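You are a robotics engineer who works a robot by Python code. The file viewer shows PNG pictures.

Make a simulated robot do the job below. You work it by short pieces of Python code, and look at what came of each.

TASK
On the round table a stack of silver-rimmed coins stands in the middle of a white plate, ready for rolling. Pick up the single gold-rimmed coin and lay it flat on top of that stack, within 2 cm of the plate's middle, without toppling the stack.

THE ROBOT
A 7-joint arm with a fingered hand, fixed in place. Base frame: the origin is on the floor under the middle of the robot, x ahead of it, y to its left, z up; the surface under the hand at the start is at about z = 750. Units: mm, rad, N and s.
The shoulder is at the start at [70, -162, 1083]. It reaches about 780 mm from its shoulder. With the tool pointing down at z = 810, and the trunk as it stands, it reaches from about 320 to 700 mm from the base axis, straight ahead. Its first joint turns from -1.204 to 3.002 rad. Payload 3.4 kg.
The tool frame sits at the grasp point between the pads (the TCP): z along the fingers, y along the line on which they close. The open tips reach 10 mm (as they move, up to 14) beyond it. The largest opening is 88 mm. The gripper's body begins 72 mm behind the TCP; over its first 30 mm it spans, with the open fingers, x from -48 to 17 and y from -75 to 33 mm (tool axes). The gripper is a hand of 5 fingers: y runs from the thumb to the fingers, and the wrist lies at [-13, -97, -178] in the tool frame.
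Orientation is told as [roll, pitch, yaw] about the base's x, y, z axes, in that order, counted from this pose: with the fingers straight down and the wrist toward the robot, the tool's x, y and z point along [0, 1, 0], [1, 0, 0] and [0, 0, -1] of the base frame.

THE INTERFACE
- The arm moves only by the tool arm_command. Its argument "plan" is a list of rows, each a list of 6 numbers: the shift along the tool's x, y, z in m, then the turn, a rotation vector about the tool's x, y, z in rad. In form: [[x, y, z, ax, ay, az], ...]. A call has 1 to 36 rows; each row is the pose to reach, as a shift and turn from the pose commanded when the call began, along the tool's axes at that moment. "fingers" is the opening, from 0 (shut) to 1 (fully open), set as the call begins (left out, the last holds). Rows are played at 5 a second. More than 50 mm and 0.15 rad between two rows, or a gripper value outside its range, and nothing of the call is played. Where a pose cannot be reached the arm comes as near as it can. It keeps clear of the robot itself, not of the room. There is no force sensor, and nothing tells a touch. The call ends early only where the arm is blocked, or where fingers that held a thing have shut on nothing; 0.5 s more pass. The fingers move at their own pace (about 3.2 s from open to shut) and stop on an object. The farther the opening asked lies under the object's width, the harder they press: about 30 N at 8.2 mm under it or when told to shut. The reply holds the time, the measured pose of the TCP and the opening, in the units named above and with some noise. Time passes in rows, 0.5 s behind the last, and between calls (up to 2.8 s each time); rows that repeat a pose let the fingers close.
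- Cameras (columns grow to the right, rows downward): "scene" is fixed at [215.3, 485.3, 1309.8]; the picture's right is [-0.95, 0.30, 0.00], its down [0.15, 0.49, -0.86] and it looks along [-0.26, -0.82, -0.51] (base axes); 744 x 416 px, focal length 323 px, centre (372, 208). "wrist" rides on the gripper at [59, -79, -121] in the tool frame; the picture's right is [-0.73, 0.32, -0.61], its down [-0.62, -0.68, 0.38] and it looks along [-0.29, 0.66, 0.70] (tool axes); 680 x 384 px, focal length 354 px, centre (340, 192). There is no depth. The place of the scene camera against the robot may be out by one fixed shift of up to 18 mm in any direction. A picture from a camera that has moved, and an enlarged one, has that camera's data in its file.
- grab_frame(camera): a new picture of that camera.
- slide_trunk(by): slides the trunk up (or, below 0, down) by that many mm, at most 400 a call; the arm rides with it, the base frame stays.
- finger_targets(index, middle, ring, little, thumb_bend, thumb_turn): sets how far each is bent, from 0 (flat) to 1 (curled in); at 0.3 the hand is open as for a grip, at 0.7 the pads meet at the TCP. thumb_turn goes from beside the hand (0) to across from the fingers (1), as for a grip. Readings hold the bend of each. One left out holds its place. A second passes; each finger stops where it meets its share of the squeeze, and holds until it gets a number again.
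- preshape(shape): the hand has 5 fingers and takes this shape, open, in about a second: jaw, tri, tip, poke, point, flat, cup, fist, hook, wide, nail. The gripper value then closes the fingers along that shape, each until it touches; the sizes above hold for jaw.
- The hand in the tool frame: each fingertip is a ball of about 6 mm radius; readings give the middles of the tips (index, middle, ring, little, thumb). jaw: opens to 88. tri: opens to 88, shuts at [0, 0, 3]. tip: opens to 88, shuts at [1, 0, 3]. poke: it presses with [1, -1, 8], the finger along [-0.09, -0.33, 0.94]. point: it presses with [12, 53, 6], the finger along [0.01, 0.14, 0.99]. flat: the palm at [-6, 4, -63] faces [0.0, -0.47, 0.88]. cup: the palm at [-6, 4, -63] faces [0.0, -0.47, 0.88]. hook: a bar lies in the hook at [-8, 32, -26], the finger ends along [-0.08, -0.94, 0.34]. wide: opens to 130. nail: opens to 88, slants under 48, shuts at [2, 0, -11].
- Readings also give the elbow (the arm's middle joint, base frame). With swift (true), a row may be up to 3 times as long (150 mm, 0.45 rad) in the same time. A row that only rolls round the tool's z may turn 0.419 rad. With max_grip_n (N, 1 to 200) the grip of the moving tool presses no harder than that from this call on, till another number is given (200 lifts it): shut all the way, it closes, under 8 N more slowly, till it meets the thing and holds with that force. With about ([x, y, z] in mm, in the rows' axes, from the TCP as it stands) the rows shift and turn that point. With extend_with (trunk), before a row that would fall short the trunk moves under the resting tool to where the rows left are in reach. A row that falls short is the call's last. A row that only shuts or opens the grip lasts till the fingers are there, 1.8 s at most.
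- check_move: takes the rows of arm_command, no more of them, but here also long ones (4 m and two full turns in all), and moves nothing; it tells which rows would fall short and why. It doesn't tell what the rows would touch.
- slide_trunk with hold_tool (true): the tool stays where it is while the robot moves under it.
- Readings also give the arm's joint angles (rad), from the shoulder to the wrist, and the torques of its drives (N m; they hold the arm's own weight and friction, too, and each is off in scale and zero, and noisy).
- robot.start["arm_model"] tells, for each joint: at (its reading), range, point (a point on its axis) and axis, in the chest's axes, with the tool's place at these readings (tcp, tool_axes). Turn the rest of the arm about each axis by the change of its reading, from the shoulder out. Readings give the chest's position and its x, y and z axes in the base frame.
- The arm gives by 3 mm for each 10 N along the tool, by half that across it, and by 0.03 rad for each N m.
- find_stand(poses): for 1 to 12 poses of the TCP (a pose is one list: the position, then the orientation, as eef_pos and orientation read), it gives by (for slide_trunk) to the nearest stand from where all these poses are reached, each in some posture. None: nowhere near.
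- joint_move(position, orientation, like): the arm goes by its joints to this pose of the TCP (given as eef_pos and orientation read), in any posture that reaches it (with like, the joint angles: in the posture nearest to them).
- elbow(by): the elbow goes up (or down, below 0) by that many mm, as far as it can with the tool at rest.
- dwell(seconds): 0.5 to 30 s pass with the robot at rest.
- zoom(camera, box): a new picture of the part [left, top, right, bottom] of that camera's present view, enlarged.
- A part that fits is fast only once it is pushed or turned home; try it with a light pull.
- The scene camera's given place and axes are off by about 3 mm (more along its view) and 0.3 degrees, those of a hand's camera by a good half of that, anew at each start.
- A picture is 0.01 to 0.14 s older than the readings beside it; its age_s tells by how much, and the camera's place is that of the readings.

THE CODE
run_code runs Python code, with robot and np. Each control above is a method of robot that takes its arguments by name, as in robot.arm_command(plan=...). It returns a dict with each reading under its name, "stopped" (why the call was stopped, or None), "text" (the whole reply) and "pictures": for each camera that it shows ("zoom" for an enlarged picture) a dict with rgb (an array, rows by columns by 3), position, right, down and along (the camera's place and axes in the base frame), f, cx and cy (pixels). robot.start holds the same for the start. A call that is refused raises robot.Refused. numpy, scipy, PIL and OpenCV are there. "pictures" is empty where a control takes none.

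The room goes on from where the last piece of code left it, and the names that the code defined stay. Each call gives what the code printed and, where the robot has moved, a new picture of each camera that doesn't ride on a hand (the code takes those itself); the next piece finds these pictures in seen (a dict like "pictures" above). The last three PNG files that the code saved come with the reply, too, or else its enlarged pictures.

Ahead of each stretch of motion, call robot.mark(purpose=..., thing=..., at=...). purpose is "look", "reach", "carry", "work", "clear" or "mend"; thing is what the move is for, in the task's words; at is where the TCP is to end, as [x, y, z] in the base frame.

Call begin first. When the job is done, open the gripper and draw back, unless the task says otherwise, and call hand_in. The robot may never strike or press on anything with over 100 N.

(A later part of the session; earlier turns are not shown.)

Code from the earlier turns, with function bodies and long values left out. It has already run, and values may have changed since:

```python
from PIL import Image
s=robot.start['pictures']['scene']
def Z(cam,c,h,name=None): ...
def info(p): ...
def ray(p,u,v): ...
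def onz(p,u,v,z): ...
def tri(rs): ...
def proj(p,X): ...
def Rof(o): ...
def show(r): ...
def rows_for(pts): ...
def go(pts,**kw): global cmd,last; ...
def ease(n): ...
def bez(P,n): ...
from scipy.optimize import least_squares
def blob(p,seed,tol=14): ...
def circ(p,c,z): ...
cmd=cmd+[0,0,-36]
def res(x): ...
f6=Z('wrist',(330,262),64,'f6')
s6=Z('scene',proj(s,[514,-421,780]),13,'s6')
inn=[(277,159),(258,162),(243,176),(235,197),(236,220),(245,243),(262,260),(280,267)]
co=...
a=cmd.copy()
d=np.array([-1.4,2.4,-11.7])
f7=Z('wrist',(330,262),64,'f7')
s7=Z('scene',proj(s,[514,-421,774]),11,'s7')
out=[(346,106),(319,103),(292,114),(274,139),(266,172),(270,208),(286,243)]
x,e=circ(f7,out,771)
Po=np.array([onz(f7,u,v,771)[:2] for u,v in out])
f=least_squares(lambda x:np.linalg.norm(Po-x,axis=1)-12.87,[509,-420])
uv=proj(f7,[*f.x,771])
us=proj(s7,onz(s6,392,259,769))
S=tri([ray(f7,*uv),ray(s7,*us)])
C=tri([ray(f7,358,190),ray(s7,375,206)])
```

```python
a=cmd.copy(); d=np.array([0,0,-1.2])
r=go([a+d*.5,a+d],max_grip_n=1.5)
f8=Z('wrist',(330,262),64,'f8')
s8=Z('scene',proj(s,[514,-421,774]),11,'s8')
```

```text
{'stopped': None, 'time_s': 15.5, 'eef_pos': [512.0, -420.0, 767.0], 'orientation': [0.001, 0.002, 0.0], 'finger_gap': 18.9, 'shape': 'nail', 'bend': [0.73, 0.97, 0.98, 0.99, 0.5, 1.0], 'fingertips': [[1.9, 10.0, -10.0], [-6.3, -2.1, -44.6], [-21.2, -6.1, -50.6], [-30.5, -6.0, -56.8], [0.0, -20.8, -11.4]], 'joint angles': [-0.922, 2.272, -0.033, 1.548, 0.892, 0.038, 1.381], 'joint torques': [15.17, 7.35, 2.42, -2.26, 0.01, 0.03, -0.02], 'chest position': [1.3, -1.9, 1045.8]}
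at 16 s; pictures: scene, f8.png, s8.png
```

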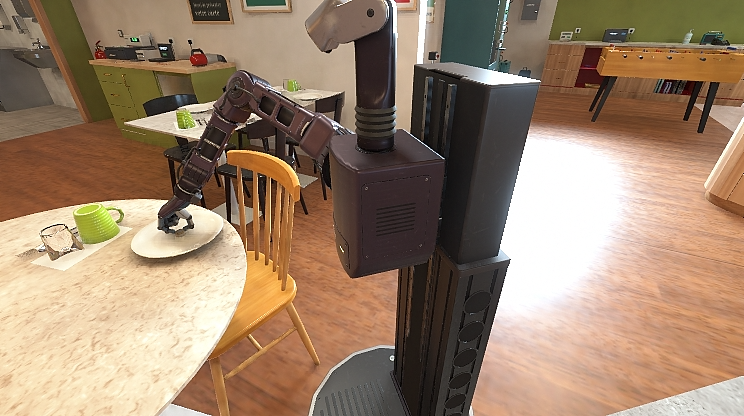

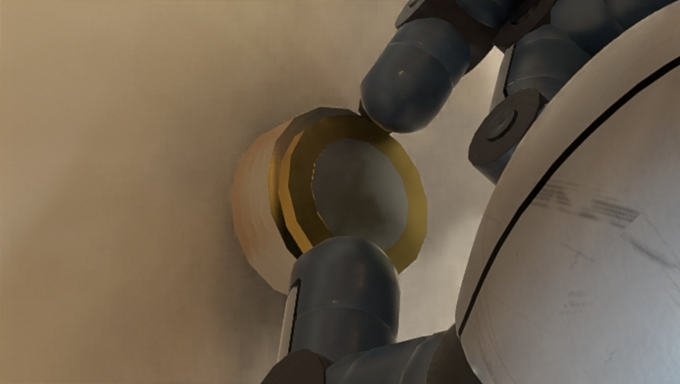

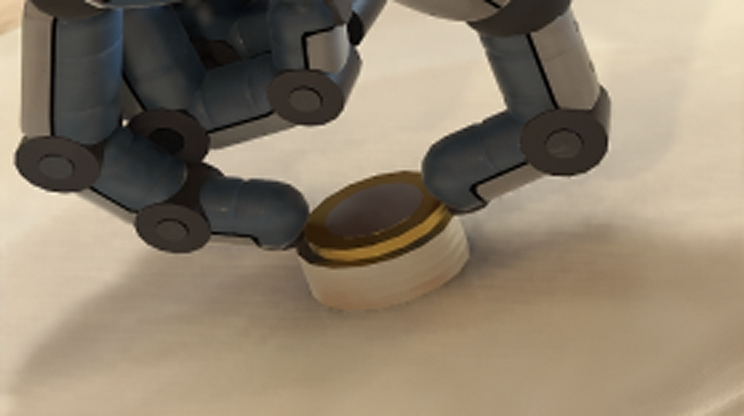

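```python
robot.mark(purpose='clear',thing='gold-rimmed coin',at=[490,-415,885])
r=go([cmd.copy()],fingers=42/88)
f9=Z('wrist',(330,262),64,'f9')
s9=Z('scene',proj(s,[514,-421,774]),11,'s9')
```

```text
{'stopped': None, 'time_s': 16.9, 'eef_pos': [511.7, -420.2, 766.6], 'orientation': [0.001, 0.001, 0.0], 'finger_gap': 41.6, 'shape': 'nail', 'bend': [0.59, 0.93, 0.95, 0.97, 0.38, 1.0], 'fingertips': [[1.2, 26.7, -11.2], [-6.9, -2.8, -39.9], [-21.3, -6.4, -47.1], [-30.1, -6.8, -52.2], [1.6, -27.8, -11.1]], 'joint angles': [-0.923, 2.269, -0.031, 1.548, 0.892, 0.038, 1.379], 'joint torques': [14.43, 7.79, 2.19, -2.14, 0.04, 0.04, -0.01], 'chest position': [1.3, -1.9, 1045.8]}
at 17 s; pictures: scene, f9.png, s9.png
```

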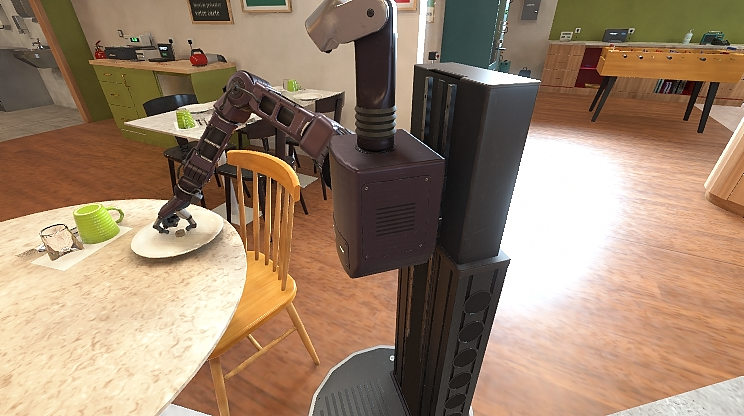

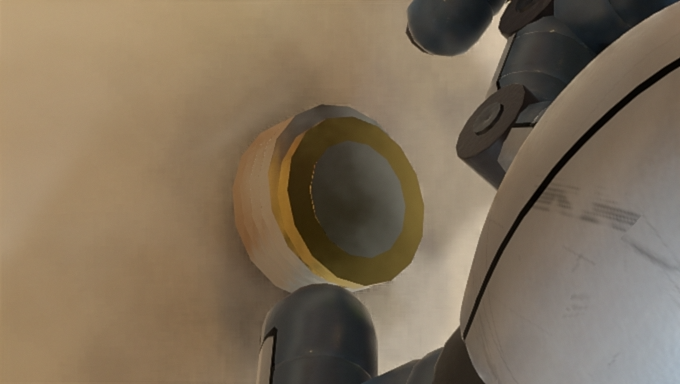

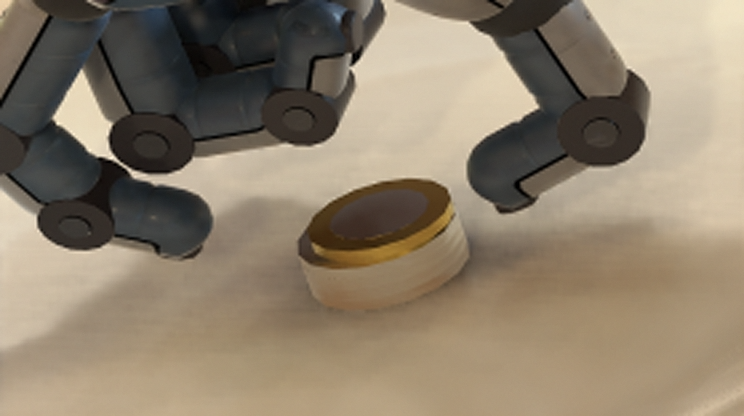

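```python
pts=bez([cmd,cmd+[0,0,75],[490,-415,885]],7)
r=go(pts,fingers=1)
w10=robot.grab_frame(camera='wrist')['pictures']['wrist']
f10=Z('wrist',proj(w10,[509,-420,771]),32,'f10')
s10=Z('scene',proj(s,[514,-421,774]),11,'s10')
p10=robot.zoom(camera='scene',box=[120,200,240,268])['pictures']['zoom']; Image.fromarray(p10['rgb']).save('p10.png')
c,e=blob(f10,proj(f10,[508.5,-419.5,773.3])); print(circ(f10,c,773.3))
```

```text
{'stopped': None, 'time_s': 18.7, 'eef_pos': [488.8, -413.4, 883.5], 'orientation': [0.001, 0.001, 0.0], 'finger_gap': 81.0, 'shape': 'nail', 'bend': [0.31, 0.93, 0.95, 0.96, 0.34, 0.97], 'fingertips': [[-0.6, 48.5, 2.3], [-7.4, -3.1, -38.5], [-21.3, -6.4, -47.1], [-30.1, -6.8, -52.2], [0.6, -49.5, 0.9]], 'joint angles': [-0.536, 2.531, -0.396, 1.73, 0.777, 0.223, 1.679], 'joint torques': [12.26, 9.63, 0.62, -3.19, 0.1, -0.01, 0.02], 'chest position': [1.0, -1.8, 1046.2]}
(array([ 508.17, -419.79,    7.92]), np.float64(0.06743335778014702))
at 19 s; pictures: scene, f10.png, s10.png, p10.png
```

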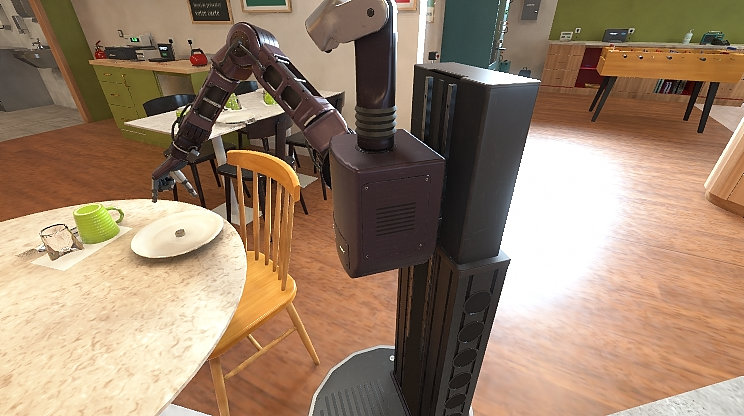

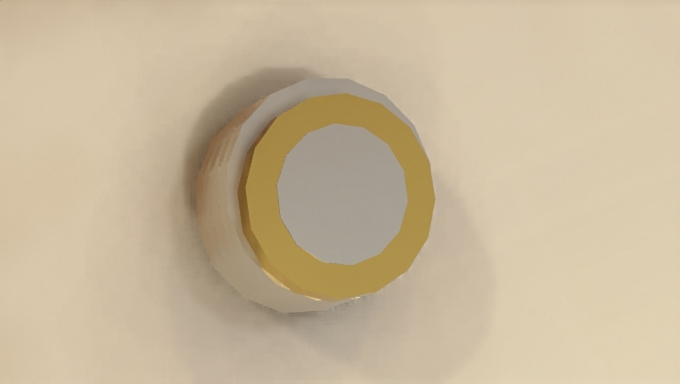

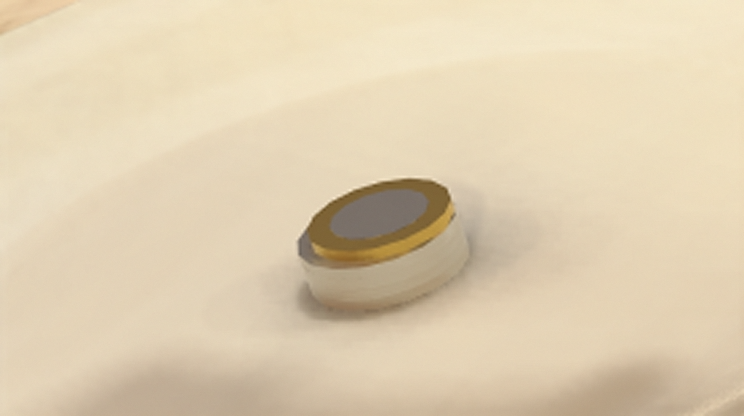

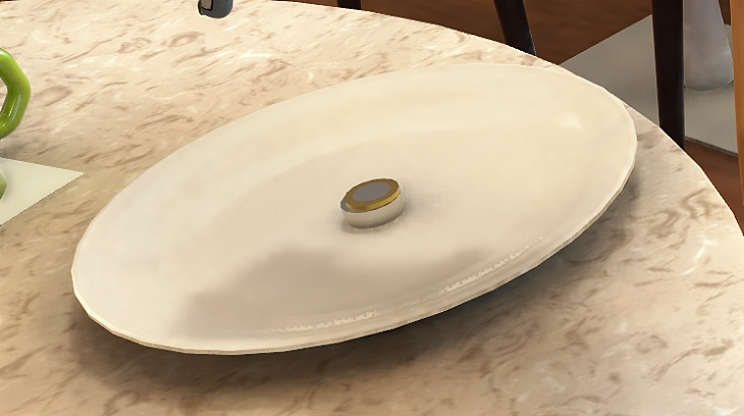

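Request:
hand_in()

```text
Handed in.
```

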